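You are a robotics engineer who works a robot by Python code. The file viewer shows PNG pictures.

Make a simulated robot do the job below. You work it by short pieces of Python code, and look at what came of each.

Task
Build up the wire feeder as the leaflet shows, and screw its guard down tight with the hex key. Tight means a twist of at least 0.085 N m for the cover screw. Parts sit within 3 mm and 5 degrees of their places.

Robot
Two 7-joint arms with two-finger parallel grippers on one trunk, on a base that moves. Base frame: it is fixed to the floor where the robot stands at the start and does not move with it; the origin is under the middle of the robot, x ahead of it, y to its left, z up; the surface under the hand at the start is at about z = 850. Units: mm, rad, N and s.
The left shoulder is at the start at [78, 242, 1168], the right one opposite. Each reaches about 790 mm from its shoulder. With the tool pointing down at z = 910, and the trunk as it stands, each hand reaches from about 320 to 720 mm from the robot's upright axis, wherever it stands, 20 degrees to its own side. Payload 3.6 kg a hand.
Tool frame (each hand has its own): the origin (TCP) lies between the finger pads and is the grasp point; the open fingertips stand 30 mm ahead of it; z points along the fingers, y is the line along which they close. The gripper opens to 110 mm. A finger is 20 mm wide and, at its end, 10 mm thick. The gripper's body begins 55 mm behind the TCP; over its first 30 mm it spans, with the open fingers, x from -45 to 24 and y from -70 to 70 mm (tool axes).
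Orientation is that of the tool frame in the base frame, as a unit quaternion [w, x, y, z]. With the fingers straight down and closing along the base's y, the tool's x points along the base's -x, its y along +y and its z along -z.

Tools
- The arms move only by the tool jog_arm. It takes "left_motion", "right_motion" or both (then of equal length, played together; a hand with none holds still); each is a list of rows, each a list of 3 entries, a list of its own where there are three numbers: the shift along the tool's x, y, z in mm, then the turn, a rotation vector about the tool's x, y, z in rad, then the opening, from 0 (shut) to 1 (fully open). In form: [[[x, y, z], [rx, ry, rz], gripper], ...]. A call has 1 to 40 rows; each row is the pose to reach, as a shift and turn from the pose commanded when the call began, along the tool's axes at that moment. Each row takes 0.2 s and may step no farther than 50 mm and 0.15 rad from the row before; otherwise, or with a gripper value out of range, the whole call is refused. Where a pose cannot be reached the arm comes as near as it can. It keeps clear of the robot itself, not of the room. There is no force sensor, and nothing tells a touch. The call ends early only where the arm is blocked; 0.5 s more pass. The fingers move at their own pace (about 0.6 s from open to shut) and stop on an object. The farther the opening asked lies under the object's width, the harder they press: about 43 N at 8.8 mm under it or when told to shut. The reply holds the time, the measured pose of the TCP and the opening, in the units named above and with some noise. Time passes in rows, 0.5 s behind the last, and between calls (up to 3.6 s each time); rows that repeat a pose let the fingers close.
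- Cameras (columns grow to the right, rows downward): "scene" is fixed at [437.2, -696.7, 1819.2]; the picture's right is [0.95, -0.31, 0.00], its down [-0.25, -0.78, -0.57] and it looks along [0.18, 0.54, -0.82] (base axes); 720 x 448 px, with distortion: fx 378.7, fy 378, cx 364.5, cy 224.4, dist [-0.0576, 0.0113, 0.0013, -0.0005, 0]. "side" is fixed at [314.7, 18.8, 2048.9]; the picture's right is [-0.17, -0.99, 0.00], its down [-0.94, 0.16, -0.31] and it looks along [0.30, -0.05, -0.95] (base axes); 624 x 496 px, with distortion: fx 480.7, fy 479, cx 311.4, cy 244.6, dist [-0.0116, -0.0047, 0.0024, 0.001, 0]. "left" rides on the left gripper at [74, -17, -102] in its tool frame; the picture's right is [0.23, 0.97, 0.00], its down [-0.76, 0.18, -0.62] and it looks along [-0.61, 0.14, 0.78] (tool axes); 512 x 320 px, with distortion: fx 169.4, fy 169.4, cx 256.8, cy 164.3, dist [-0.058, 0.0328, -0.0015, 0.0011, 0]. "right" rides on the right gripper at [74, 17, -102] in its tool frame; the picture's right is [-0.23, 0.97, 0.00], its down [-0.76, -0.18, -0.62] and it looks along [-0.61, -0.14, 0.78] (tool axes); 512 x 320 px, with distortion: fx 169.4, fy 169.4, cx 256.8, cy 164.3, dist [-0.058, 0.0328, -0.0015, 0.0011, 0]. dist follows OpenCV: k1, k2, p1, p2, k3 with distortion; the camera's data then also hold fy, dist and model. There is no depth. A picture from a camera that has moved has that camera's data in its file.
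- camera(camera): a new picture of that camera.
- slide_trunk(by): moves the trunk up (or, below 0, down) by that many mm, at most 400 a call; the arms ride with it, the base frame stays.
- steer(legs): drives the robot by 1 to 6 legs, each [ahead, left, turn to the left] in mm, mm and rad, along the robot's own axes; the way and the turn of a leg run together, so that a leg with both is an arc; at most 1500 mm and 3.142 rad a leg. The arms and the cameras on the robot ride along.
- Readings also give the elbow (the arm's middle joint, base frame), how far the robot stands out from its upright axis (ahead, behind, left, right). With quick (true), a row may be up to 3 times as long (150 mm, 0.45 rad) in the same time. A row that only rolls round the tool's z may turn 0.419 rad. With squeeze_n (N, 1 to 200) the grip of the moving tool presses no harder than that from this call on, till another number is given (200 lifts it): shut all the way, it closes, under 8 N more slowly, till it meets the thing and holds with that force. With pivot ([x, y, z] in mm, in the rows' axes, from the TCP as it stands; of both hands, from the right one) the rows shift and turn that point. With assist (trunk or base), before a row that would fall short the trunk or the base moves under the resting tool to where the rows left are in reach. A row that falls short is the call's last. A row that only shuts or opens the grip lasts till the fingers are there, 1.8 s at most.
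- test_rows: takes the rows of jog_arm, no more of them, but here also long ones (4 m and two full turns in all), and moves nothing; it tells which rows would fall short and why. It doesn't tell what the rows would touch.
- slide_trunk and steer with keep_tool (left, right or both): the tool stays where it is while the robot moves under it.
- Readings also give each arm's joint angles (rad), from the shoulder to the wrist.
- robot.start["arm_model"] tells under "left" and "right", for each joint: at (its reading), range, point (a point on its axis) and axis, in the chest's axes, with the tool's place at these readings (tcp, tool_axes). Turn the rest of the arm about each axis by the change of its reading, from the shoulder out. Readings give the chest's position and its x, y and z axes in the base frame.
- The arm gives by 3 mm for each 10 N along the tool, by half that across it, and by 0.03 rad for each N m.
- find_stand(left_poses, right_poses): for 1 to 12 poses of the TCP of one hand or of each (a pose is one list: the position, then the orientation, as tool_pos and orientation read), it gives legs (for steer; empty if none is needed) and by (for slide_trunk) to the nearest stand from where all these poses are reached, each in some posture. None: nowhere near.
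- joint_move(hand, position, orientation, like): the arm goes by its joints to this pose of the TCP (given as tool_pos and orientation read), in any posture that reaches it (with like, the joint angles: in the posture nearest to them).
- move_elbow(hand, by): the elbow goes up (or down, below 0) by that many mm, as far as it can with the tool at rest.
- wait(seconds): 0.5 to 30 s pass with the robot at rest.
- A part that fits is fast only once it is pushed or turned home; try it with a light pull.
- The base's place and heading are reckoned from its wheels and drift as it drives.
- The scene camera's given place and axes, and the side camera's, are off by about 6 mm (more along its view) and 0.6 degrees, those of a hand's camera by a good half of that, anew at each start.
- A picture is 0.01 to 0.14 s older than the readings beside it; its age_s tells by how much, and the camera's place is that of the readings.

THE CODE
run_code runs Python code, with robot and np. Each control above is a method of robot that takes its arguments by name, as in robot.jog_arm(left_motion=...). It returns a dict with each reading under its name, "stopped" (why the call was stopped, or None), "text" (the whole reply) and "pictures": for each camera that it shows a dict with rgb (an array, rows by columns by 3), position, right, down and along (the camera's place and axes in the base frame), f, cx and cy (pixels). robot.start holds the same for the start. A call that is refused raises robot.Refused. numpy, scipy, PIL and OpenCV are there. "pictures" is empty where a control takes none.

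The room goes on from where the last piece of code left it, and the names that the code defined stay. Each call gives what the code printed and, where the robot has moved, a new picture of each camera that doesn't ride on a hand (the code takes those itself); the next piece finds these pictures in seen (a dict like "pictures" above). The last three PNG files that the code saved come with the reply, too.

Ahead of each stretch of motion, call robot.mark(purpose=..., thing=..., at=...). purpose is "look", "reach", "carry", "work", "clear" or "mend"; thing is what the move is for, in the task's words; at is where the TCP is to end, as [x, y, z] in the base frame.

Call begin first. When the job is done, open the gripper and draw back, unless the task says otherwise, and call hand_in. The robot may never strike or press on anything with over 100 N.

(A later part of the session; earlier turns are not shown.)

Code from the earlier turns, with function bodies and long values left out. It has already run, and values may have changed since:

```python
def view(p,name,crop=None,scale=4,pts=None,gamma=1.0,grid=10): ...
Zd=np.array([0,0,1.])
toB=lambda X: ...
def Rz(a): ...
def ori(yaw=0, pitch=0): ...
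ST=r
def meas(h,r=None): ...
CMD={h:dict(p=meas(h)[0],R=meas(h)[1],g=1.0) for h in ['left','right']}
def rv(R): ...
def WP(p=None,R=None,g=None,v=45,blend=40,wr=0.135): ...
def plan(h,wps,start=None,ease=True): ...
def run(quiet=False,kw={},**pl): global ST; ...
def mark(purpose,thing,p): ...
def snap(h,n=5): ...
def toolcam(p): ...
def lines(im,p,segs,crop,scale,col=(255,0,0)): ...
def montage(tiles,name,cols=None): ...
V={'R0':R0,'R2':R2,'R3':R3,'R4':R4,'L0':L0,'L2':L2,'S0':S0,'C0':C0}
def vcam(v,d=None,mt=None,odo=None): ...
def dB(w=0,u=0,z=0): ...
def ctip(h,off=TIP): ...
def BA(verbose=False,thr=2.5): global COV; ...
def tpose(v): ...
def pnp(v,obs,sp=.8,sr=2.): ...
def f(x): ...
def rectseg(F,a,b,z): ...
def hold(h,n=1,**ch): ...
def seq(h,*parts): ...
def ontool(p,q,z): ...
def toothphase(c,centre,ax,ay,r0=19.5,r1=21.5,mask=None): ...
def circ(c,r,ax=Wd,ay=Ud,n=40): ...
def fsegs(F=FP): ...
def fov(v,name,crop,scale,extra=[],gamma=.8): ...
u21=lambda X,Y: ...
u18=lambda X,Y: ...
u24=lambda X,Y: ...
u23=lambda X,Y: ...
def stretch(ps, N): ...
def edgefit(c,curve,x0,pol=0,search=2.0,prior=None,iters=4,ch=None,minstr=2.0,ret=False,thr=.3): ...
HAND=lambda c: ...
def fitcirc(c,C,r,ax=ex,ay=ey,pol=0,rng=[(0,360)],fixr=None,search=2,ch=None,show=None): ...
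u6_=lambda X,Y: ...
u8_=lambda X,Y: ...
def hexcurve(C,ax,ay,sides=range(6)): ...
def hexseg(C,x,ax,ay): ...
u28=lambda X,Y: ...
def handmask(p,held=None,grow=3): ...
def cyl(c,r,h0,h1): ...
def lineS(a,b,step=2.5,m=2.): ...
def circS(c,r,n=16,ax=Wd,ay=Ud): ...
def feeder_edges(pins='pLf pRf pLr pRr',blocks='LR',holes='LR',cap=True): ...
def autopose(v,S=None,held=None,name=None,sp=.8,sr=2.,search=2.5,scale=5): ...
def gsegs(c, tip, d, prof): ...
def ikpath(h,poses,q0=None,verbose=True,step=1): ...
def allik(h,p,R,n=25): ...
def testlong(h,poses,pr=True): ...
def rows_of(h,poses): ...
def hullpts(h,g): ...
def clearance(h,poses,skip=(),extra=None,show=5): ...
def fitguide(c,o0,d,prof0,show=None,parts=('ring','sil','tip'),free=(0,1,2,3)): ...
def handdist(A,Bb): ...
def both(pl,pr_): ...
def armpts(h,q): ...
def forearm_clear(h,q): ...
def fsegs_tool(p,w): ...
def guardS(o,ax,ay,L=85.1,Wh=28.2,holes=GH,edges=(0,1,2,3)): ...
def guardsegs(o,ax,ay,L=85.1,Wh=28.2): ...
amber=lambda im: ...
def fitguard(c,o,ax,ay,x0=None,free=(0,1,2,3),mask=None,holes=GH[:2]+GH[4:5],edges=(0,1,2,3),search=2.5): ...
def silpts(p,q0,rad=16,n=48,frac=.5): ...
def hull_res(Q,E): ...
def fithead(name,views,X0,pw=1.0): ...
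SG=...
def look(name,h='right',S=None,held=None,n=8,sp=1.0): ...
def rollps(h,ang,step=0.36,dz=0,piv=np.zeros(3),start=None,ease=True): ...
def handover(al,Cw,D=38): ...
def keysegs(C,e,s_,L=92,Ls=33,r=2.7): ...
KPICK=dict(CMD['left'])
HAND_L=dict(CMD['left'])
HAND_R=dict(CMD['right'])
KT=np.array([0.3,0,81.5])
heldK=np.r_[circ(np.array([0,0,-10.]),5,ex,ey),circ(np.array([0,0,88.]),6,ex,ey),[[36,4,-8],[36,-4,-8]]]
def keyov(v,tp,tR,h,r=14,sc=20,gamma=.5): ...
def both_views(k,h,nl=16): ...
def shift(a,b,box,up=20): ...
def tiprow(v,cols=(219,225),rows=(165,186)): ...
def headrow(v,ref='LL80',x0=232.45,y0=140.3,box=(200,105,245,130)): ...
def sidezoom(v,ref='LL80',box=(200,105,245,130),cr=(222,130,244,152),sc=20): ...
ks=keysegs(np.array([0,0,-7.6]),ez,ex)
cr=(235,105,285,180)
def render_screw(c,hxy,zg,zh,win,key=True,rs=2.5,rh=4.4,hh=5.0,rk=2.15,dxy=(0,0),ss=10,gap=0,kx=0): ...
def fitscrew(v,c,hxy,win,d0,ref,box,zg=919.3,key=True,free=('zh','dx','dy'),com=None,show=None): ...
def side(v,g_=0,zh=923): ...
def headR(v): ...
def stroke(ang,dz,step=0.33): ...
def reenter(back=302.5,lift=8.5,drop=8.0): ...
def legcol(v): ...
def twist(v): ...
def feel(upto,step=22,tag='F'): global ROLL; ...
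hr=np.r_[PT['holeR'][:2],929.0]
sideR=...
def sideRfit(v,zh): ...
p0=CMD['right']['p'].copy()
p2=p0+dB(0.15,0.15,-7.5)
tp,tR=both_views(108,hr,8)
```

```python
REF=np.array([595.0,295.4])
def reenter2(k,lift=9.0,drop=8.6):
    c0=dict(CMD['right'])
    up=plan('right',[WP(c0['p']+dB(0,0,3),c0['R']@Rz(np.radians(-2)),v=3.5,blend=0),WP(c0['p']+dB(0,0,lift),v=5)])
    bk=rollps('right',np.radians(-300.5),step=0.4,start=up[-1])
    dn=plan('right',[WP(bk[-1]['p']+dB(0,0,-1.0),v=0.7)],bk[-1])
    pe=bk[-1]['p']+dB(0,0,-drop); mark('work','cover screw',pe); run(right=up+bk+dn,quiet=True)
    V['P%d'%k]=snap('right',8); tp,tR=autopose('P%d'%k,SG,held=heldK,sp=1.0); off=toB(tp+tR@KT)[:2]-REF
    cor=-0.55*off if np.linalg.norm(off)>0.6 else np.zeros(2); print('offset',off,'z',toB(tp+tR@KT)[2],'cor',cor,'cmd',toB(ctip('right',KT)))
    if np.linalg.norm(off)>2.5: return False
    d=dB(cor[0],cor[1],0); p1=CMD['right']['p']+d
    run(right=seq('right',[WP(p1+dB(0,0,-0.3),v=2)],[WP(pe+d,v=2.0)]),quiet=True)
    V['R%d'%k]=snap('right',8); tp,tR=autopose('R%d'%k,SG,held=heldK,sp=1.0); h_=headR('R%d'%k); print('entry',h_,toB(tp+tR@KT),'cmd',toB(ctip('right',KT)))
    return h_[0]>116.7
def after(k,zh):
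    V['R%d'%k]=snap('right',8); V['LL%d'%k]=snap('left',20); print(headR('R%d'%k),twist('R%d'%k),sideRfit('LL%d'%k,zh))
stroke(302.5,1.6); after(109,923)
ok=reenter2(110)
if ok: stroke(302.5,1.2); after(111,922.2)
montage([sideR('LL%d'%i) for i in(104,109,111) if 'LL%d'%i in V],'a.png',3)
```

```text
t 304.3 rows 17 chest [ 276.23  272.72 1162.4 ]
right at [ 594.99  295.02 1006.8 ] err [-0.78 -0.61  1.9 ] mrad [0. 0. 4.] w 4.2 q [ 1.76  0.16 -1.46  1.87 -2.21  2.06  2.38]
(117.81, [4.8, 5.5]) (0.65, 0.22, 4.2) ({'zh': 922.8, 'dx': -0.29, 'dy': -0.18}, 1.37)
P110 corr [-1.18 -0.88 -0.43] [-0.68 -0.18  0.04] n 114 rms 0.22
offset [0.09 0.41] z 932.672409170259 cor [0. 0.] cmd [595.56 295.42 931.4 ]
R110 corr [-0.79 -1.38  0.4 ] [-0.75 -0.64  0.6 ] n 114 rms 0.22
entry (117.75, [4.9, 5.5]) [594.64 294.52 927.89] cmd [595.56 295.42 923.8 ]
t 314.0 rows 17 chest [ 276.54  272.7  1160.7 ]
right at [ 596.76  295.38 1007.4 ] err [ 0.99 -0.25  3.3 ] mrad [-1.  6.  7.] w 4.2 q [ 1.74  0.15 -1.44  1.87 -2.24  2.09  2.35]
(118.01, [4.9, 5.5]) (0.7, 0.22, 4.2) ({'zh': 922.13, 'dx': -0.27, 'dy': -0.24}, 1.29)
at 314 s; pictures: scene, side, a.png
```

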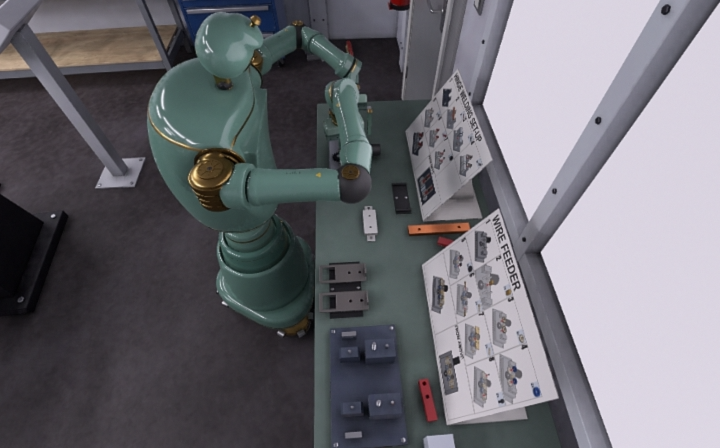

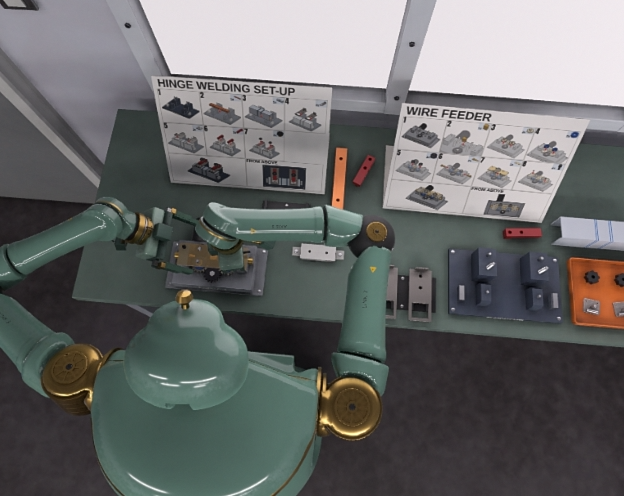

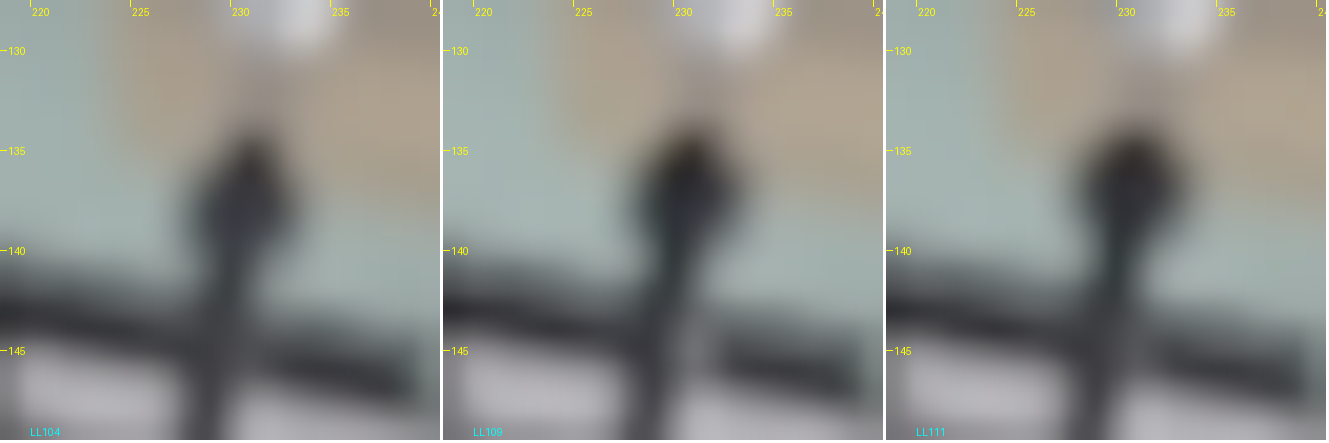

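```python
ok=reenter2(112)
if ok:
    stroke(302.5,1.2); after(113,921.3)
    ok=reenter2(114)
    if ok: stroke(192.5,0.8); ROLL=190; after(115,920.8)
montage([sideR('LL%d'%i) for i in(111,113,115) if 'LL%d'%i in V],'a.png',3)
montage([lines(view(V[v_],None,cr,9,None,.6),toolcam(V[v_]),ks,cr,9) for v_ in('R113','R114','R115') if v_ in V],'b.png',3)
```

```text
P112 corr [ 0.55  0.2  -1.51] [-0.12 -0.42 -0.27] n 114 rms 0.22
offset [2.2  0.93] z 929.1872366707522 cor [-1.21 -0.51] cmd [595.56 295.42 930.6 ]
R112 corr [-0.54 -2.03 -0.07] [-0.33 -0.48  0.24] n 112 rms 0.24
entry (117.82, [4.7, 5.4]) [594.91 295.11 926.13] cmd [594.34 294.91 923.  ]
t 323.9 rows 17 chest [ 276.35  272.65 1160.9 ]
right at [ 594.61  297.3  1005.8 ] err [0.05 2.18 2.5 ] mrad [ 2. -4.  3.] w 4.2 q [ 1.72  0.15 -1.43  1.88 -2.28  2.12  2.35]
(118.03, [5.2, 5.4]) (0.71, 0.24, 4.2) ({'zh': 920.9, 'dx': -0.39, 'dy': -0.07}, 1.3)
P114 corr [-1.09 -0.3  -0.33] [-0.28 -0.48 -0.06] n 113 rms 0.25
offset [-0.83  0.99] z 929.6683464859572 cor [ 0.46 -0.54] cmd [594.34 294.91 929.8 ]
R114 corr [-0.1  -1.64  2.51] [-0.34 -0.62  7.6 ] n 114 rms 0.18
entry (117.89, [4.7, 5.4]) [594.7  294.09 927.01] cmd [594.8  294.37 922.2 ]
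t 332.6 rows 12 chest [ 275.34  271.77 1164.7 ]
right at [ 595.16  295.58 1005.5 ] err [0.14 1.01 2.6 ] mrad [ 0.  0. -0.] w 4.2 q [ 1.89  0.17 -1.61  1.87 -2.01  1.84  0.56]
(118.11, [6.1, 5.1]) (0.79, 0.21, 4.2) ({'zh': 920.73, 'dx': -0.28, 'dy': -0.19}, 1.01)
at 333 s; pictures: scene, side, a.png, b.png
```

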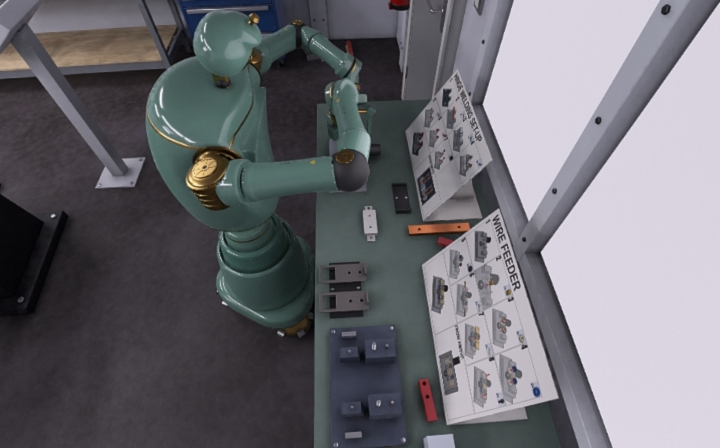

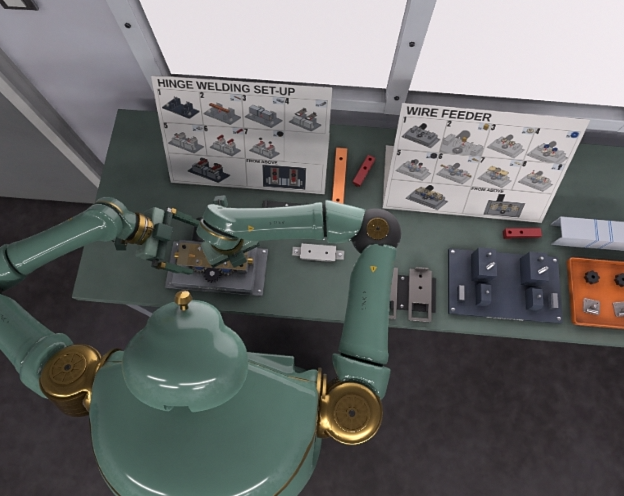

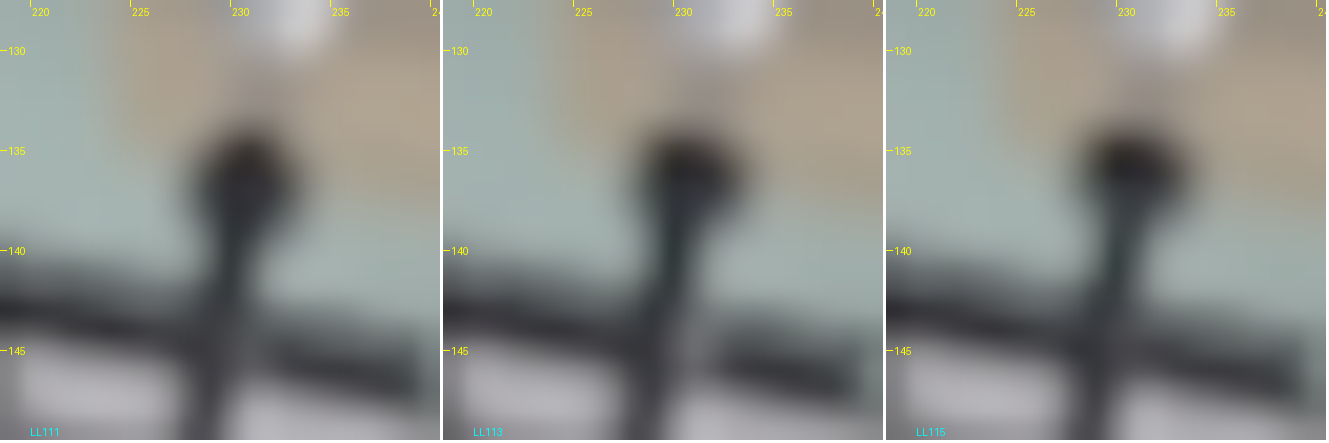

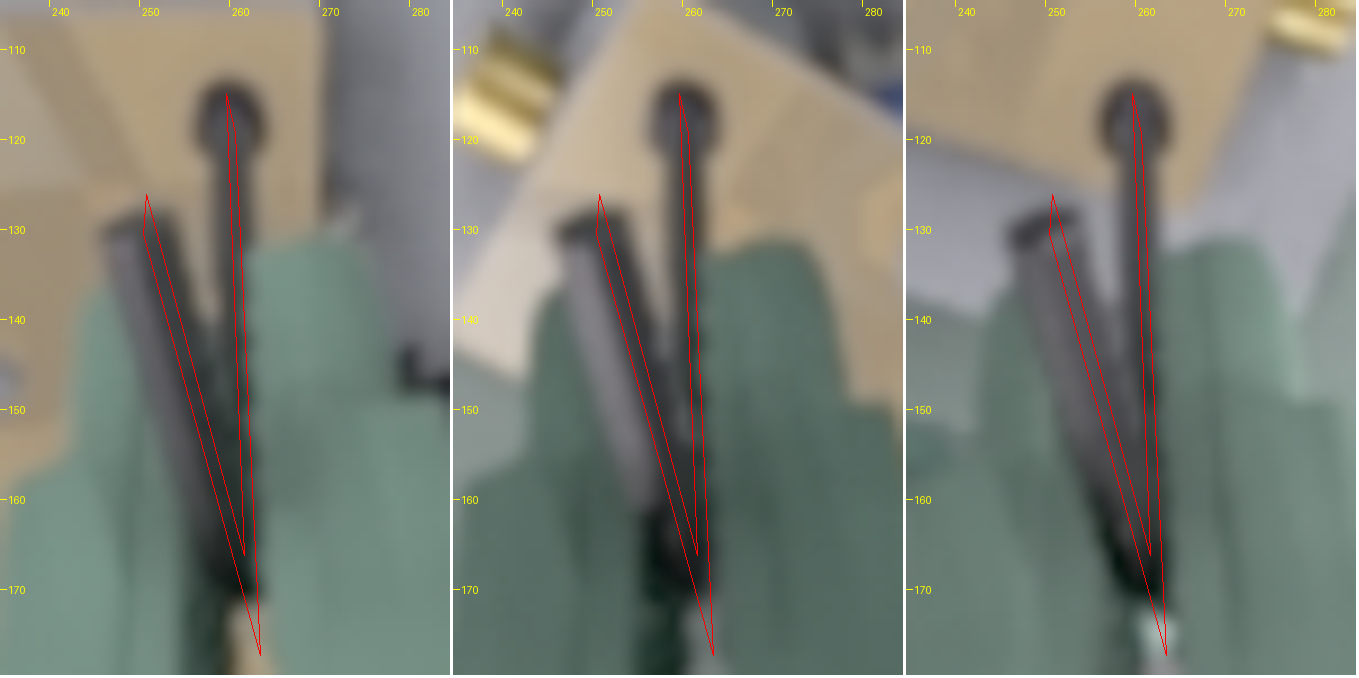

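```python
ps=rollps('right',np.radians(38),step=0.25,dz=0.1,ease=False)
for i,q in enumerate(ps): q['p']=q['p']+dB(0.4,0.6,0)*(i+1)/len(ps)
mark('work','cover screw',ps[-1]['p']); run(right=ps,kw={'squeeze_n':20}); ROLL=228
V['G5_228']=snap('right',5); tw=twist('G5_228'); print(tw); v='G5_228'; hit=tw[0]<-0.7 or tw[2]>4.9
if not hit: v,hit=feel(300,step=36,tag='G5_')
V['LL116']=snap('left',16); print(sideRfit('LL116',920.4),hit)
montage([lines(view(V[v_],None,cr,9,None,.6),toolcam(V[v_]),ks,cr,9) for v_ in('R113',v)],'b.png',2)
```

```text
t 333.6 rows 3 chest [ 275.43  271.8  1164.7 ]
right at [ 594.99  295.44 1006.2 ] err [-0.43  0.26  3.4 ] mrad [-2.  2. -0.] w 4.5 q [ 1.83  0.16 -1.55  1.87 -2.09  1.92  1.19]
(1.82, 0.72, 4.5)
264 (1.77, 0.62, 4.5) 118.1 [-1.  2.  1.] [-0.06  0.46  3.4 ]
300 (0.6, 0.21, 4.5) 118.51 [-6. -1. -5.] [-0.35 -0.03  3.4 ]
({'zh': 920.48, 'dx': -0.44, 'dy': -0.21}, 1.21) False
at 336 s; pictures: scene, side, b.png
```

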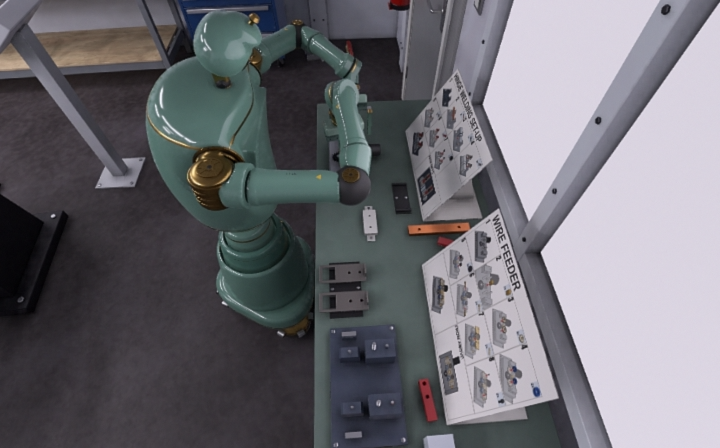

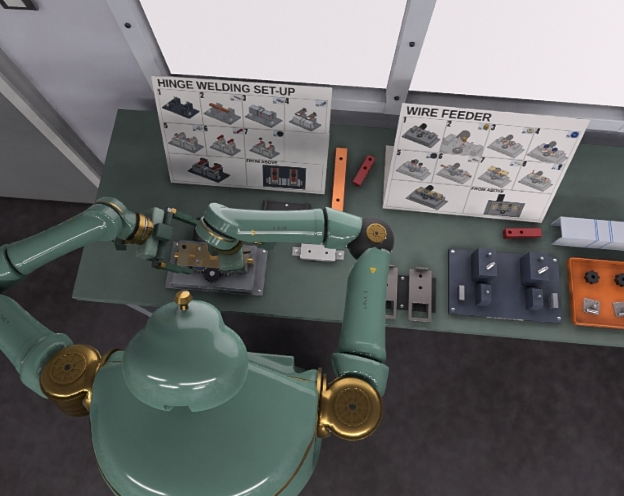

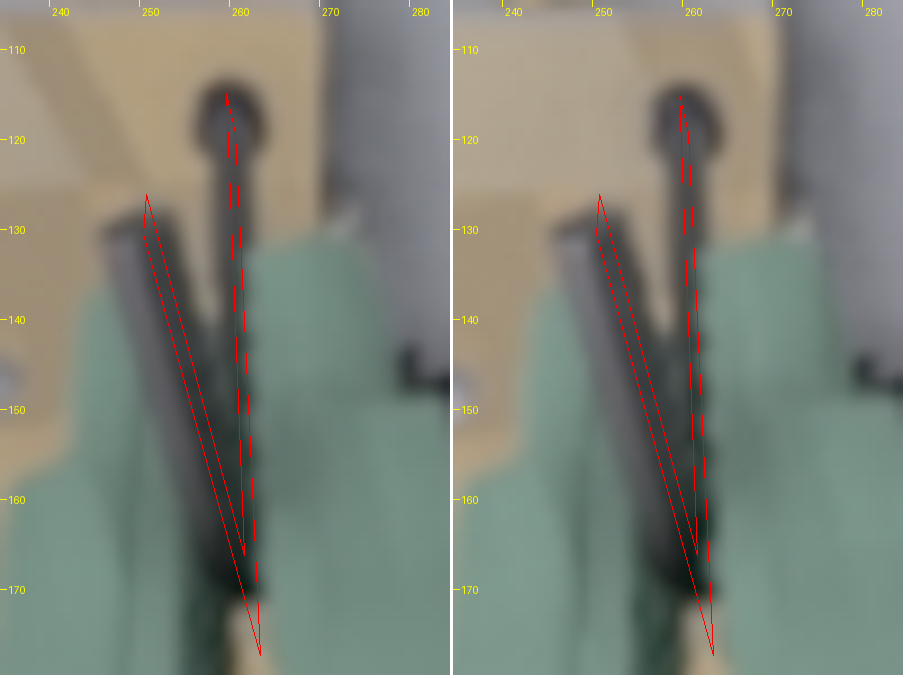

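```python
ok=reenter2(117,drop=8.4)
if ok:
    stroke(62.5,0.4,step=0.25); ROLL=60
    V['G6_60']=snap('right',5); print(60,twist('G6_60'),headR('G6_60')); names=['G6_60']
    while ROLL<280 and ST['right_width']<5.15:
        s=20 if ST['right_width']<4.85 else 14
        r=run(right=rollps('right',np.radians(s),step=0.2,dz=s/360,ease=False),quiet=True); ROLL+=s
        v='G6_%d'%ROLL; V[v]=snap('right',5); names.append(v); p,R=meas('right')
        print(ROLL,twist(v),headR(v)[0],np.round(toB(rv(R@CMD['right']['R'].T))*1000),toB(p-CMD['right']['p']))
        if r['stopped'] or headR(v)[0]<116.9: break
    montage([lines(view(V[v_],None,(230,105,280,180),8,None,.6),toolcam(V[v_]),ks,(230,105,280,180),8) for v_ in names[-4:]],'b.png',4)
```

```text
P117 corr [ 0.33  0.05 -0.13] [-0.09 -1.22 -0.07] n 110 rms 0.20
offset [ 0.3  -0.11] z 929.3651127140513 cor [0. 0.] cmd [595.2  294.97 929.1 ]
R117 corr [-0.54 -1.24  0.13] [-0.35 -0.15  0.32] n 106 rms 0.20
entry (118.25, [4.5, 5.0]) [594.54 294.77 924.04] cmd [595.2  294.97 921.7 ]
t 343.7 rows 6 chest [ 274.14  273.22 1167.9 ]
right at [ 595.64  296.53 1004.9 ] err [0.22 1.36 2.1 ] mrad [-4.  2.  8.] w 4.5 q [ 2.04  0.14 -1.76  1.86 -1.8   1.62 -1.66]
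60 (-0.99, 0.66, 4.5) (117.58, [6.1, 3.7])
80 (-1.01, -0.71, 4.6) 117.72 [ 3. -5. 10.] [0.03 0.89 2.16]
100 (-1.69, -1.63, 5.1) 118.1 [ 1. -3.  8.] [0.13 0.92 2.21]
114 (-1.66, 2.17, 5.4) 118.56 [  6. -10.   5.] [0.   0.99 2.15]
at 346 s; pictures: scene, side, b.png
```

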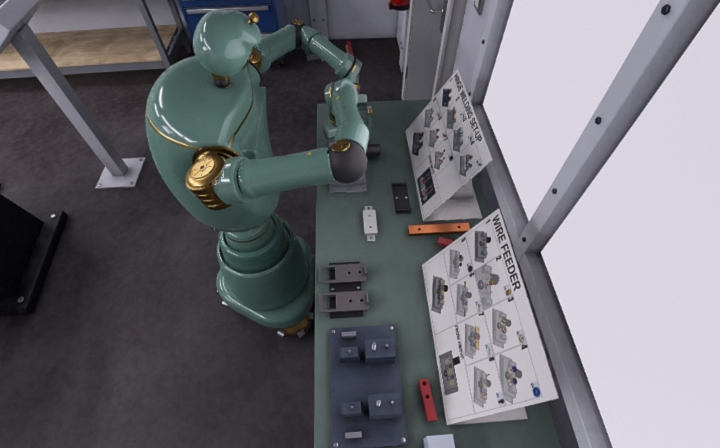

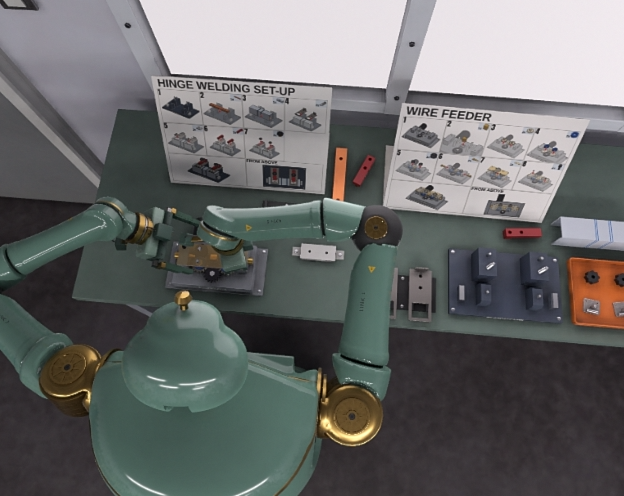

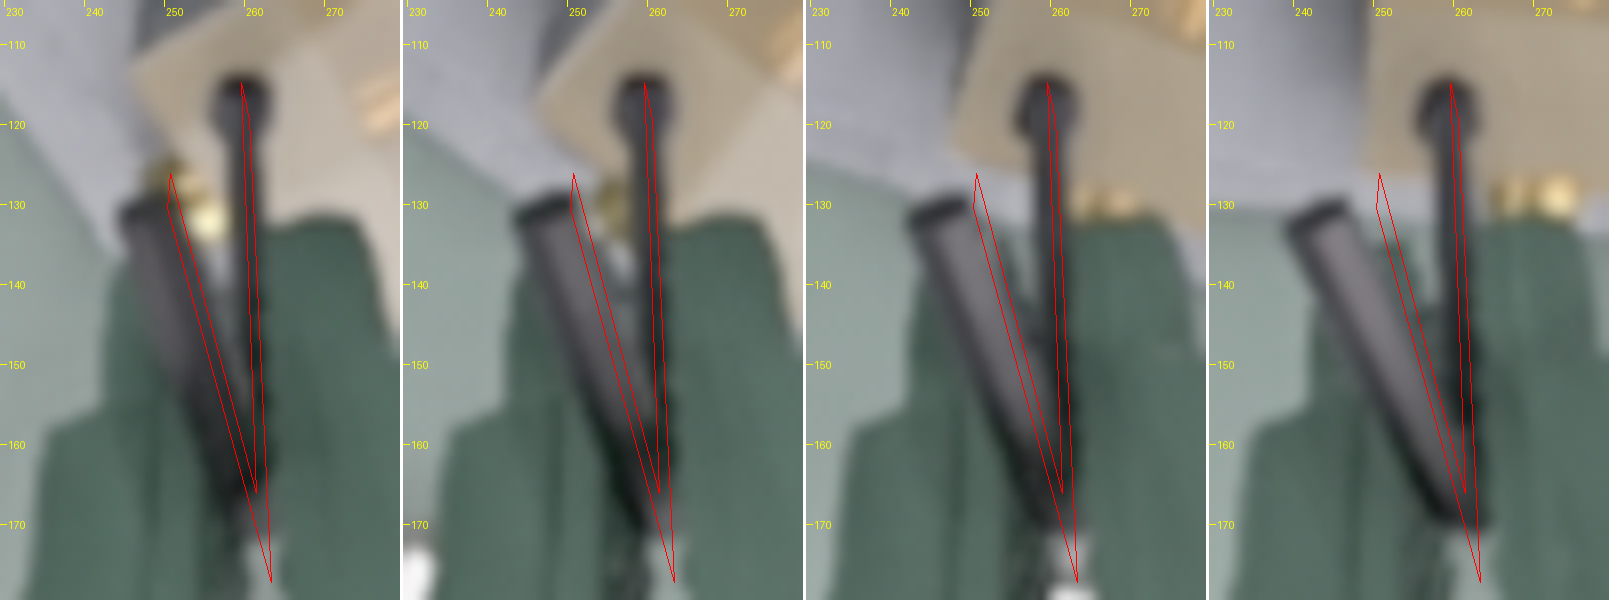

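```python
mark('work','cover screw',CMD['right']['p'])
run(right=hold('right',1),kw={'squeeze_n':200})
V['R118']=snap('right',8); V['LL118']=snap('left',16); print(twist('R118'),headR('R118'),sideRfit('LL118',920.2))
cr2=(230,105,280,180)
montage([lines(view(V[v_],None,cr2,8,None,.6),toolcam(V[v_]),ks,cr2,8) for v_ in('G6_114','R118')]+[sideR('LL118')],'b.png',3)
```

```text
t 346.9 rows 1 chest [ 274.8   272.25 1165.7 ]
right at [ 595.95  296.51 1004.8 ] err [0.54 1.33 2.15] mrad [ 2. -1.  7.] w 4.5 q [ 1.98  0.15 -1.7   1.87 -1.89  1.7  -0.73]
(-2.0, -2.15, 4.5) (118.57, [6.5, 3.1]) ({'zh': 920.81, 'dx': -0.39, 'dy': -0.56}, 1.04)
at 347 s; pictures: scene, side, b.png
```

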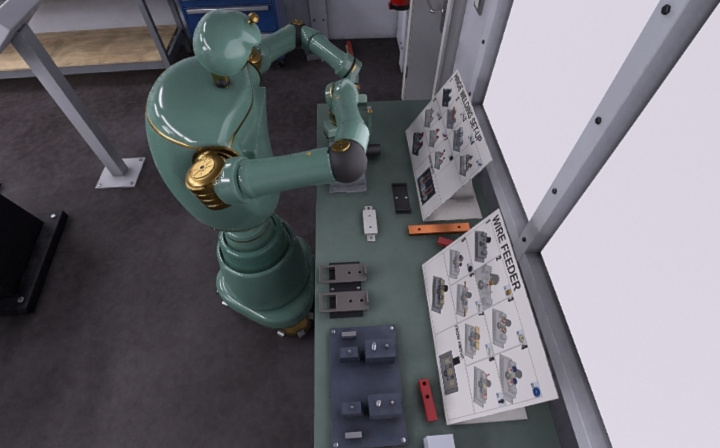

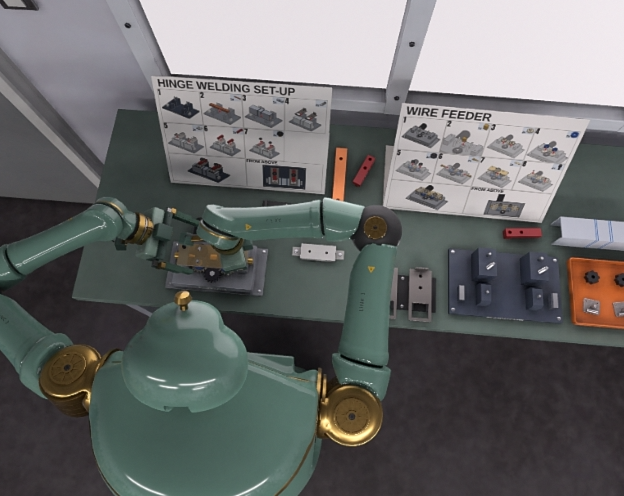

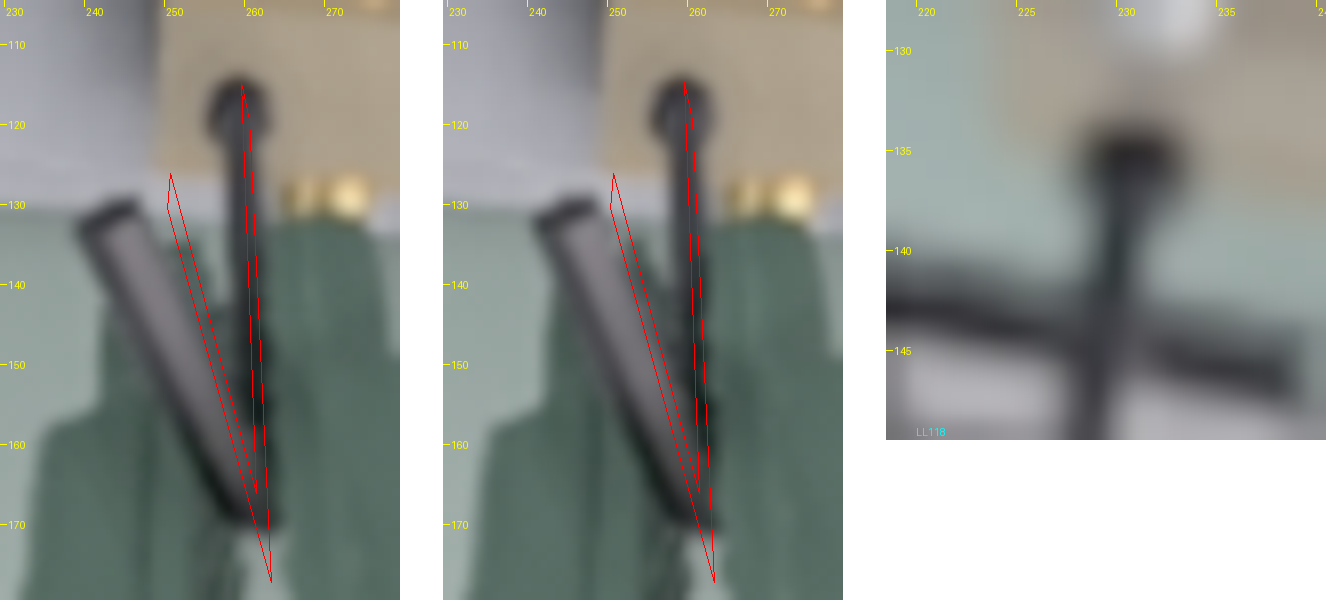

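```python
c0=dict(CMD['right'])
rel=plan('right',[WP(c0['p']+dB(0,0,1.5),c0['R']@Rz(np.radians(-5.5)),v=1.5,wr=.06,blend=0),WP(c0['p']+dB(0,0,10),v=4.5)])
rr=plan('right',[WP(c0['p']+dB(3,2,32),ori(-88),v=12,blend=10,wr=.146),WP(HAND_R['p'],HAND_R['R'],v=15,wr=.146)],rel[-1])
preL=HAND_L['p']-HAND_L['R'][:,2]*32
ll=plan('left',[WP(preL,HAND_L['R'],g=0.22,v=12)])
print(len(rel),len(rr),len(ll),handdist(ll,rr)); clearance('left',ll); clearance('right',rr); ikpath('right',rr); ikpath('left',ll)
print([tuple(np.round(toB(q['p']+q['R']@KT)).astype(int).tolist()) for q in rr[::2]])
n=max(len(ll),len(rr)); L_=ll+[ll[-1]]*(n-len(ll)); R__=rr+[rr[-1]]*(n-len(rr))
kd=[np.linalg.norm((a['p']+hullpts('left',a['g'])[0]@a['R'].T)[:,None]-(b['p']+np.array([[0,0,z] for z in range(30,86,5)])@b['R'].T)[None],axis=2).min() for a,b in zip(L_,R__)]; print(np.round(kd))
t=robot.test_rows(**both(hold('left',len(rel))+ll,rel+rr))['text']; print(t)
if t.startswith('every') and min(kd)>20:
    mark('clear','cover screw',rel[-1]['p']); run(right=rel,quiet=True)
    V['R119']=snap('right',8); V['LL119']=snap('left',16)
    mark('carry','hex key',HAND_R['p']); run(left=ll,right=rr)
    V['R120']=snap('right',8); V['L120']=snap('left',8)
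    tpR,tRR=meas('right'); tpL,tRL=meas('left')
    ks2=keysegs(tpR+tRR@np.array([0,0,-8.]),tRR[:,2],tRR[:,0],91)
    print('key in left frame',tRL.T@(tpR+tRR@np.array([0,0,-8.])-tpL),tRL.T@tRR[:,2])
    crx=(205,70,315,200)
    montage([lines(view(V['L120'],None,crx,6,None,.6),vcam('L120'),ks2,crx,6),lines(view(V['R120'],None,crx,6,None,.6),vcam('R120'),fsegs_tool((tpL,tRL),ST['left_width']),crx,6)],'a.png',2)
    montage([sideR('LL119'),view(V['R119'],None,cr2,6,None,.6)],'b.png',2)
```

```text
5 16 7 [49. 46. 44. 43. 39. 34. 35. 42. 46. 41. 37. 34. 31. 30. 27. 25.]
clear: [('pins', 'finger', 29.8, 0), ('rolls', 'finger', 37.1, 0), ('blkL', 'finger', 40.0, 0), ('motor', 'finger', 54.1, 0), ('body', 'finger', 57.6, 0)]
clear: [('pins', 'finger', 65.4, 0), ('blkR', 'finger', 71.7, 0), ('rolls', 'finger', 75.8, 0), ('body', 'finger', 96.2, 0), ('motor', 'finger', 123.6, 15)]
right worst 0.00 end q [ 1.5   0.4  -1.25  1.93 -2.01  1.37  1.07] margin 0.56
left worst 0.00 end q [ 1.52  1.04 -1.28  2.1   2.28 -1.26 -0.26] margin 0.35
[(596, 296, 935), (598, 299, 949), (599, 309, 953), (602, 323, 955), (607, 337, 958), (615, 352, 961), (625, 365, 966), (638, 376, 970)]
[103.  97.  91.  85.  78.  73.  69.  64.  59.  53.  48.  43.  39.  34.  31.  30.]
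every row is in reach
t 351.9 rows 16 chest [ 275.89  272.84 1166.9 ]
left at [ 644.53  406.26 1032.8 ] err [-0.47 -0.03  1.9 ] mrad [-1.  6.  1.] w 24.4 q [ 1.51  1.04 -1.27  2.1   2.28 -1.26 -0.24]
right at [ 643.24  327.33 1032.7 ] err [ 1.78  0.62 -0.89] mrad [6. 1. 1.] w 4.4 q [ 1.5   0.41 -1.25  1.93 -2.01  1.36  1.07]
key in left frame [-65.52  -1.39  53.08] [0.99 0.   0.11]
at 352 s; pictures: scene, side, a.png, b.png
```

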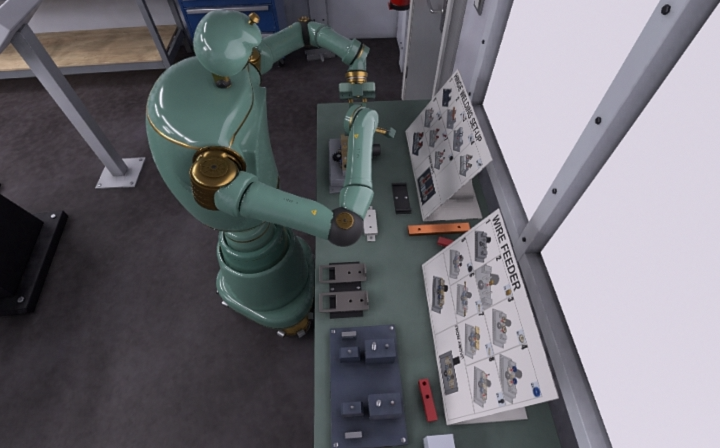

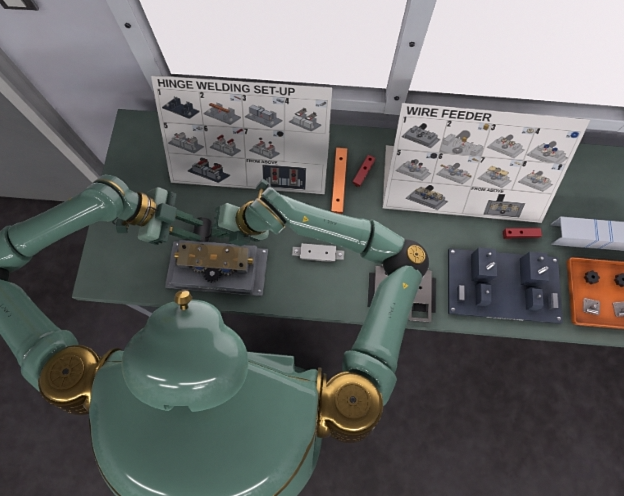

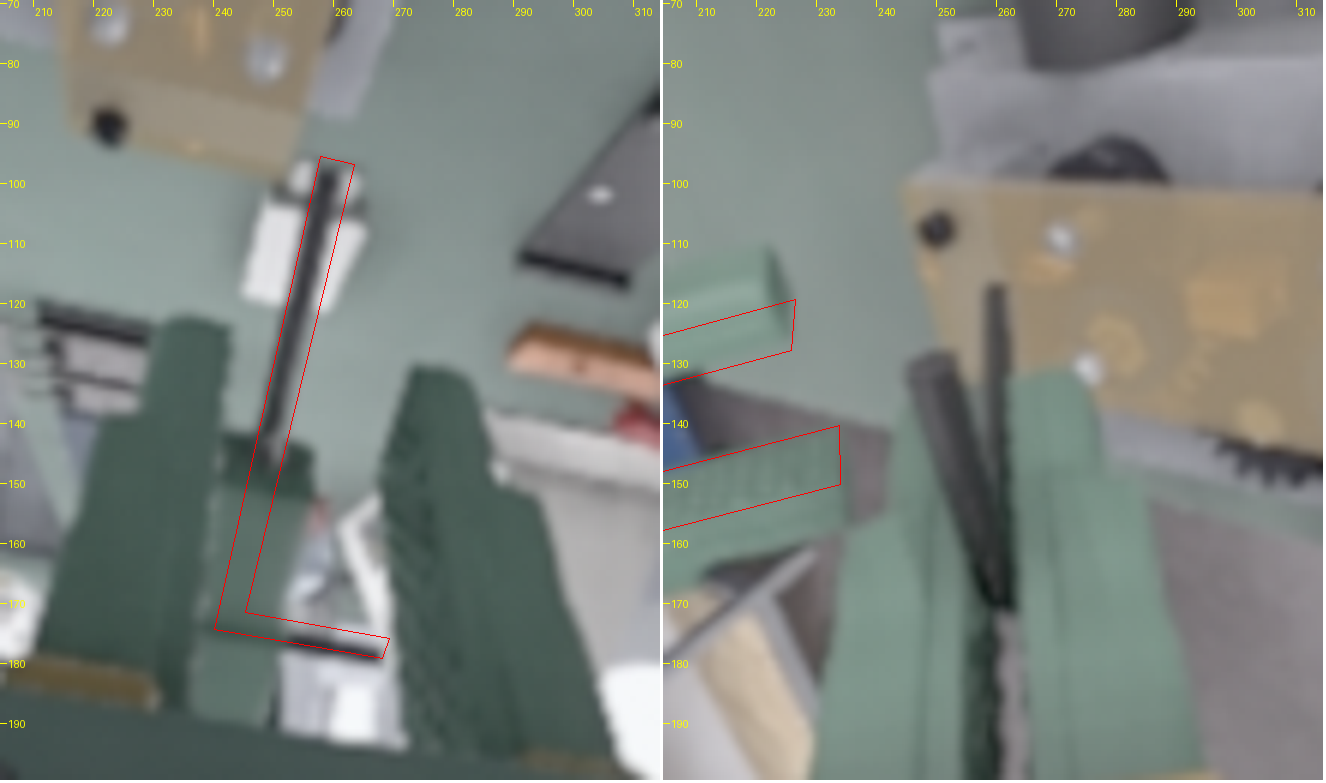

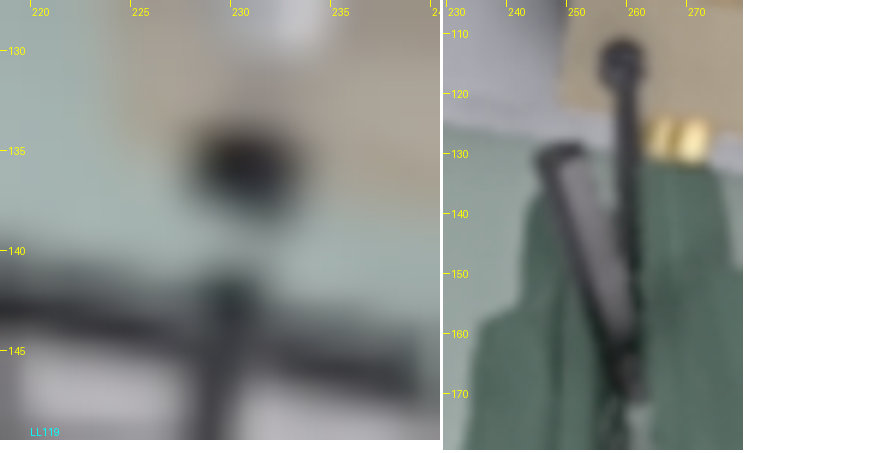

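```python
import inspect
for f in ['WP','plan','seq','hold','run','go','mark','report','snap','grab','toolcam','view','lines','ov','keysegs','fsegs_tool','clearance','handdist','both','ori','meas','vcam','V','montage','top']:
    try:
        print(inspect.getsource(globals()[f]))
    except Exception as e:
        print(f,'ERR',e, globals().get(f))
print(CMD); print(HAND_L,HAND_R,KPICK)
print(meas('left'),meas('right'))
```

```text
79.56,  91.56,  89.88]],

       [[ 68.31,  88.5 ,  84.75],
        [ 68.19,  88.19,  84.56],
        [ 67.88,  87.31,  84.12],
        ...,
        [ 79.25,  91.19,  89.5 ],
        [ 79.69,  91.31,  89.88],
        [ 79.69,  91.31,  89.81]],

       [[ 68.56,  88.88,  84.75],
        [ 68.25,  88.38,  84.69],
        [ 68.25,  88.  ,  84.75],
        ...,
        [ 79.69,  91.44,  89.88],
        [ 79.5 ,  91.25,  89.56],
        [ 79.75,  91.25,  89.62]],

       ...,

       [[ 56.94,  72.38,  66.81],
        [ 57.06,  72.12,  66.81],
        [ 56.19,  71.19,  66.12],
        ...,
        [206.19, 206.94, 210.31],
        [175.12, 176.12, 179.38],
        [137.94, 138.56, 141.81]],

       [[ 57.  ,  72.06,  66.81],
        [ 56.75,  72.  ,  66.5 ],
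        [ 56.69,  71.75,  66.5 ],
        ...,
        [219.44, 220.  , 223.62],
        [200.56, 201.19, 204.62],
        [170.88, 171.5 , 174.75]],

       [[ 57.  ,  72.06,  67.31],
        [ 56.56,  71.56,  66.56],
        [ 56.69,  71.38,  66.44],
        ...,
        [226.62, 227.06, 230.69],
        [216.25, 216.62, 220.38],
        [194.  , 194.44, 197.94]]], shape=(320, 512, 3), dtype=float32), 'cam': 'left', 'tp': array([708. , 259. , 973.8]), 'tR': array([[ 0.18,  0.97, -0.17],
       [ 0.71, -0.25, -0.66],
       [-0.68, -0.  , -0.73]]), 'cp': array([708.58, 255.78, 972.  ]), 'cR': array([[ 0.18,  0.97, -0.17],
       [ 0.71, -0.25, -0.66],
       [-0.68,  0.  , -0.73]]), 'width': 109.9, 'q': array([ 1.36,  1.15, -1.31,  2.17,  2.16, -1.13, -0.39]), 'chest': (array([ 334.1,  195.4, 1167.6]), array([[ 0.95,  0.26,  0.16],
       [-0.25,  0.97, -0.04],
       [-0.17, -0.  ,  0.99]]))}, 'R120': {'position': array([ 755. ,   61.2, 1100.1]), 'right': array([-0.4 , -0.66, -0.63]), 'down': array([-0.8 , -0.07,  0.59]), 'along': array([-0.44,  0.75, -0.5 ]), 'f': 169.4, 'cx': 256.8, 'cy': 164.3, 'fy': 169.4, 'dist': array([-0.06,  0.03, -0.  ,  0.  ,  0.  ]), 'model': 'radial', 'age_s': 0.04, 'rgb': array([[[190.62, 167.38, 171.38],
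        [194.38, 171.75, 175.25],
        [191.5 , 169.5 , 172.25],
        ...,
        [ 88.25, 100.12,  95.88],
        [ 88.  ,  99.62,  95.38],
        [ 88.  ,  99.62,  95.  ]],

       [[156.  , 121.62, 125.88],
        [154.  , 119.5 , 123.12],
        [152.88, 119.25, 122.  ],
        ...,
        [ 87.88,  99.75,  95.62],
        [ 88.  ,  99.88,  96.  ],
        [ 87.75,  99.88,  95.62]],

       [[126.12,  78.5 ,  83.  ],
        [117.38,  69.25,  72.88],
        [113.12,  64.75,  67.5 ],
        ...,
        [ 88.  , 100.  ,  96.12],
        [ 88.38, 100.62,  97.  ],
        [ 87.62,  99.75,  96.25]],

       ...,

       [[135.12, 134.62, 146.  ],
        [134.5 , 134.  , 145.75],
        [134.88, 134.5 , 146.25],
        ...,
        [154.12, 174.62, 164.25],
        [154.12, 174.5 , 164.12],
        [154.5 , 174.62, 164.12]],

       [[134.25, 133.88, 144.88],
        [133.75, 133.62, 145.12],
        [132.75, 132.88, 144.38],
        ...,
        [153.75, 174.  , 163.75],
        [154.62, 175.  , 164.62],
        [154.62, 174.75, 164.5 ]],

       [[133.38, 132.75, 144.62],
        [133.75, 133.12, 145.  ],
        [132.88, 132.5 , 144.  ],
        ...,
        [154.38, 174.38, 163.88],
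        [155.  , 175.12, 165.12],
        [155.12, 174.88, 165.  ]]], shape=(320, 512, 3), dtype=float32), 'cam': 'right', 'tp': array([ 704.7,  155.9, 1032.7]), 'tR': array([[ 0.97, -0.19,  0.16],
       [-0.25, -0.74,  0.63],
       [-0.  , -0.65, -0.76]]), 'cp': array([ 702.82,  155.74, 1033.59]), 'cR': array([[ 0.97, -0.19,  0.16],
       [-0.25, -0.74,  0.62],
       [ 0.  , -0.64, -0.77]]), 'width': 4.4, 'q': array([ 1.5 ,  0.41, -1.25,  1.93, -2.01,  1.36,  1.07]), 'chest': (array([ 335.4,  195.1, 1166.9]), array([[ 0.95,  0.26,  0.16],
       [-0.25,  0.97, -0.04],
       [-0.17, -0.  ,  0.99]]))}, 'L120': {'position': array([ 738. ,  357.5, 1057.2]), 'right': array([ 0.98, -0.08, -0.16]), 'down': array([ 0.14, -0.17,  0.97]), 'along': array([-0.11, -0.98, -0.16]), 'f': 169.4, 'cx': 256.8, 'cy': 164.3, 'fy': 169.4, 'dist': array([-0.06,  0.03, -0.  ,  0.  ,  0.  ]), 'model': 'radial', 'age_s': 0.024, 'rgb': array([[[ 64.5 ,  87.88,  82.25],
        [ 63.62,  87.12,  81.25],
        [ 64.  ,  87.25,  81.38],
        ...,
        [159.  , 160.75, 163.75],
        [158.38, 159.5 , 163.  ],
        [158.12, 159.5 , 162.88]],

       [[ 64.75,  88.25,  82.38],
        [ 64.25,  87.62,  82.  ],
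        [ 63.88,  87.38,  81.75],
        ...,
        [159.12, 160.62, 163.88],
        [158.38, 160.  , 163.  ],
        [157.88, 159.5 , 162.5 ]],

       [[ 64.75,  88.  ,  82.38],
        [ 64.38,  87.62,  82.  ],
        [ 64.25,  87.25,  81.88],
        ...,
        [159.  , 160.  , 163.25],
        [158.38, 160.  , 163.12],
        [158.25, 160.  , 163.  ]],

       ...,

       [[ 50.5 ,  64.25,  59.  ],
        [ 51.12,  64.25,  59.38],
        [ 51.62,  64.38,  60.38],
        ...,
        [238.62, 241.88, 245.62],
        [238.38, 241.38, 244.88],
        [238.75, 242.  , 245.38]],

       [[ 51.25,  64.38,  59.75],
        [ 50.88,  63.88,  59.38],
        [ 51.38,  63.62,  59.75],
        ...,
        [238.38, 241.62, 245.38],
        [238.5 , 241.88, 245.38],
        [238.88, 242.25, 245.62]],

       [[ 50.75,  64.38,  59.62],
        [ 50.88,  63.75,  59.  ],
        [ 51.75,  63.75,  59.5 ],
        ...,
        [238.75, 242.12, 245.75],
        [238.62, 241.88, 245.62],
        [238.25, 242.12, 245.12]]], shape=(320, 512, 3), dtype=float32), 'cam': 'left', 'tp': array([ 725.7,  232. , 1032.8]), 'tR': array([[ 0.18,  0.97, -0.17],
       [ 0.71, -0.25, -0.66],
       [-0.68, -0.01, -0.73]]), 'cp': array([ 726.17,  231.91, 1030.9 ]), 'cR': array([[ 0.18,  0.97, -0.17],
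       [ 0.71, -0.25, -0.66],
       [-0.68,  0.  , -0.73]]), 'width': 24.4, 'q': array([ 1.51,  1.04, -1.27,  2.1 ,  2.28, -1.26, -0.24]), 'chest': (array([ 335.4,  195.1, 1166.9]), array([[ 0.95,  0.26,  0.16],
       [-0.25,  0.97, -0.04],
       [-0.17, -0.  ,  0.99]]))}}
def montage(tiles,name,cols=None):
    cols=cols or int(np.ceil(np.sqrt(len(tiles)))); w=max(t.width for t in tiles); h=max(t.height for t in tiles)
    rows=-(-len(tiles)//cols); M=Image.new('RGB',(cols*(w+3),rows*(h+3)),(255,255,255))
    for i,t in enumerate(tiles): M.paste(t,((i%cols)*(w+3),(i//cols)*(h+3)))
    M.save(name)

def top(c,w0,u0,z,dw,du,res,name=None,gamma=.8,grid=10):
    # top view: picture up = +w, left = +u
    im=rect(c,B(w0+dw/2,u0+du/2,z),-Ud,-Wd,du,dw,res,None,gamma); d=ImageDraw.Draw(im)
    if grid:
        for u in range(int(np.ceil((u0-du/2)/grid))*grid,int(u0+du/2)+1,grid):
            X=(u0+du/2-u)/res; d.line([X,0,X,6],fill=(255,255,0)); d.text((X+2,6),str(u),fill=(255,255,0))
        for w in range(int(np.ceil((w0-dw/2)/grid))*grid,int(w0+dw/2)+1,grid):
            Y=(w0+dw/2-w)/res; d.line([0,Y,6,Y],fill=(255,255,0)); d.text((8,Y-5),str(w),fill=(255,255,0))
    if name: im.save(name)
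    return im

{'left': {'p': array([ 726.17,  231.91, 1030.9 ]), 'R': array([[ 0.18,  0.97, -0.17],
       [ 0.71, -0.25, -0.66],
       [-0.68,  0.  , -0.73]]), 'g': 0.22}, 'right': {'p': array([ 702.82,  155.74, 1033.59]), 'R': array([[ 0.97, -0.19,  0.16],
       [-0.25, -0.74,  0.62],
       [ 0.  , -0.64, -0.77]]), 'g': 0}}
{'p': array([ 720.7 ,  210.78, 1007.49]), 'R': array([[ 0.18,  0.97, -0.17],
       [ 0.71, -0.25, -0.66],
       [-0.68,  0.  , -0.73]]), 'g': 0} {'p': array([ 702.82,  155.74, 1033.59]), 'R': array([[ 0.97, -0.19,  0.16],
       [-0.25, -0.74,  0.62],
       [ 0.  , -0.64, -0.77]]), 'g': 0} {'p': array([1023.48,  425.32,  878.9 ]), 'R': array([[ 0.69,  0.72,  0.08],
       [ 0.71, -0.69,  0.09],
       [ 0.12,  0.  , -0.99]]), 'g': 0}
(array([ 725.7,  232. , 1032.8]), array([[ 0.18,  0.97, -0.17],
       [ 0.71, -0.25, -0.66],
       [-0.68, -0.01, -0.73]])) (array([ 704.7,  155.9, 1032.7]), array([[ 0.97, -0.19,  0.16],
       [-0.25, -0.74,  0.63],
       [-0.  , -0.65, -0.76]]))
at 352 s; pictures: none, as the robot has not moved
```

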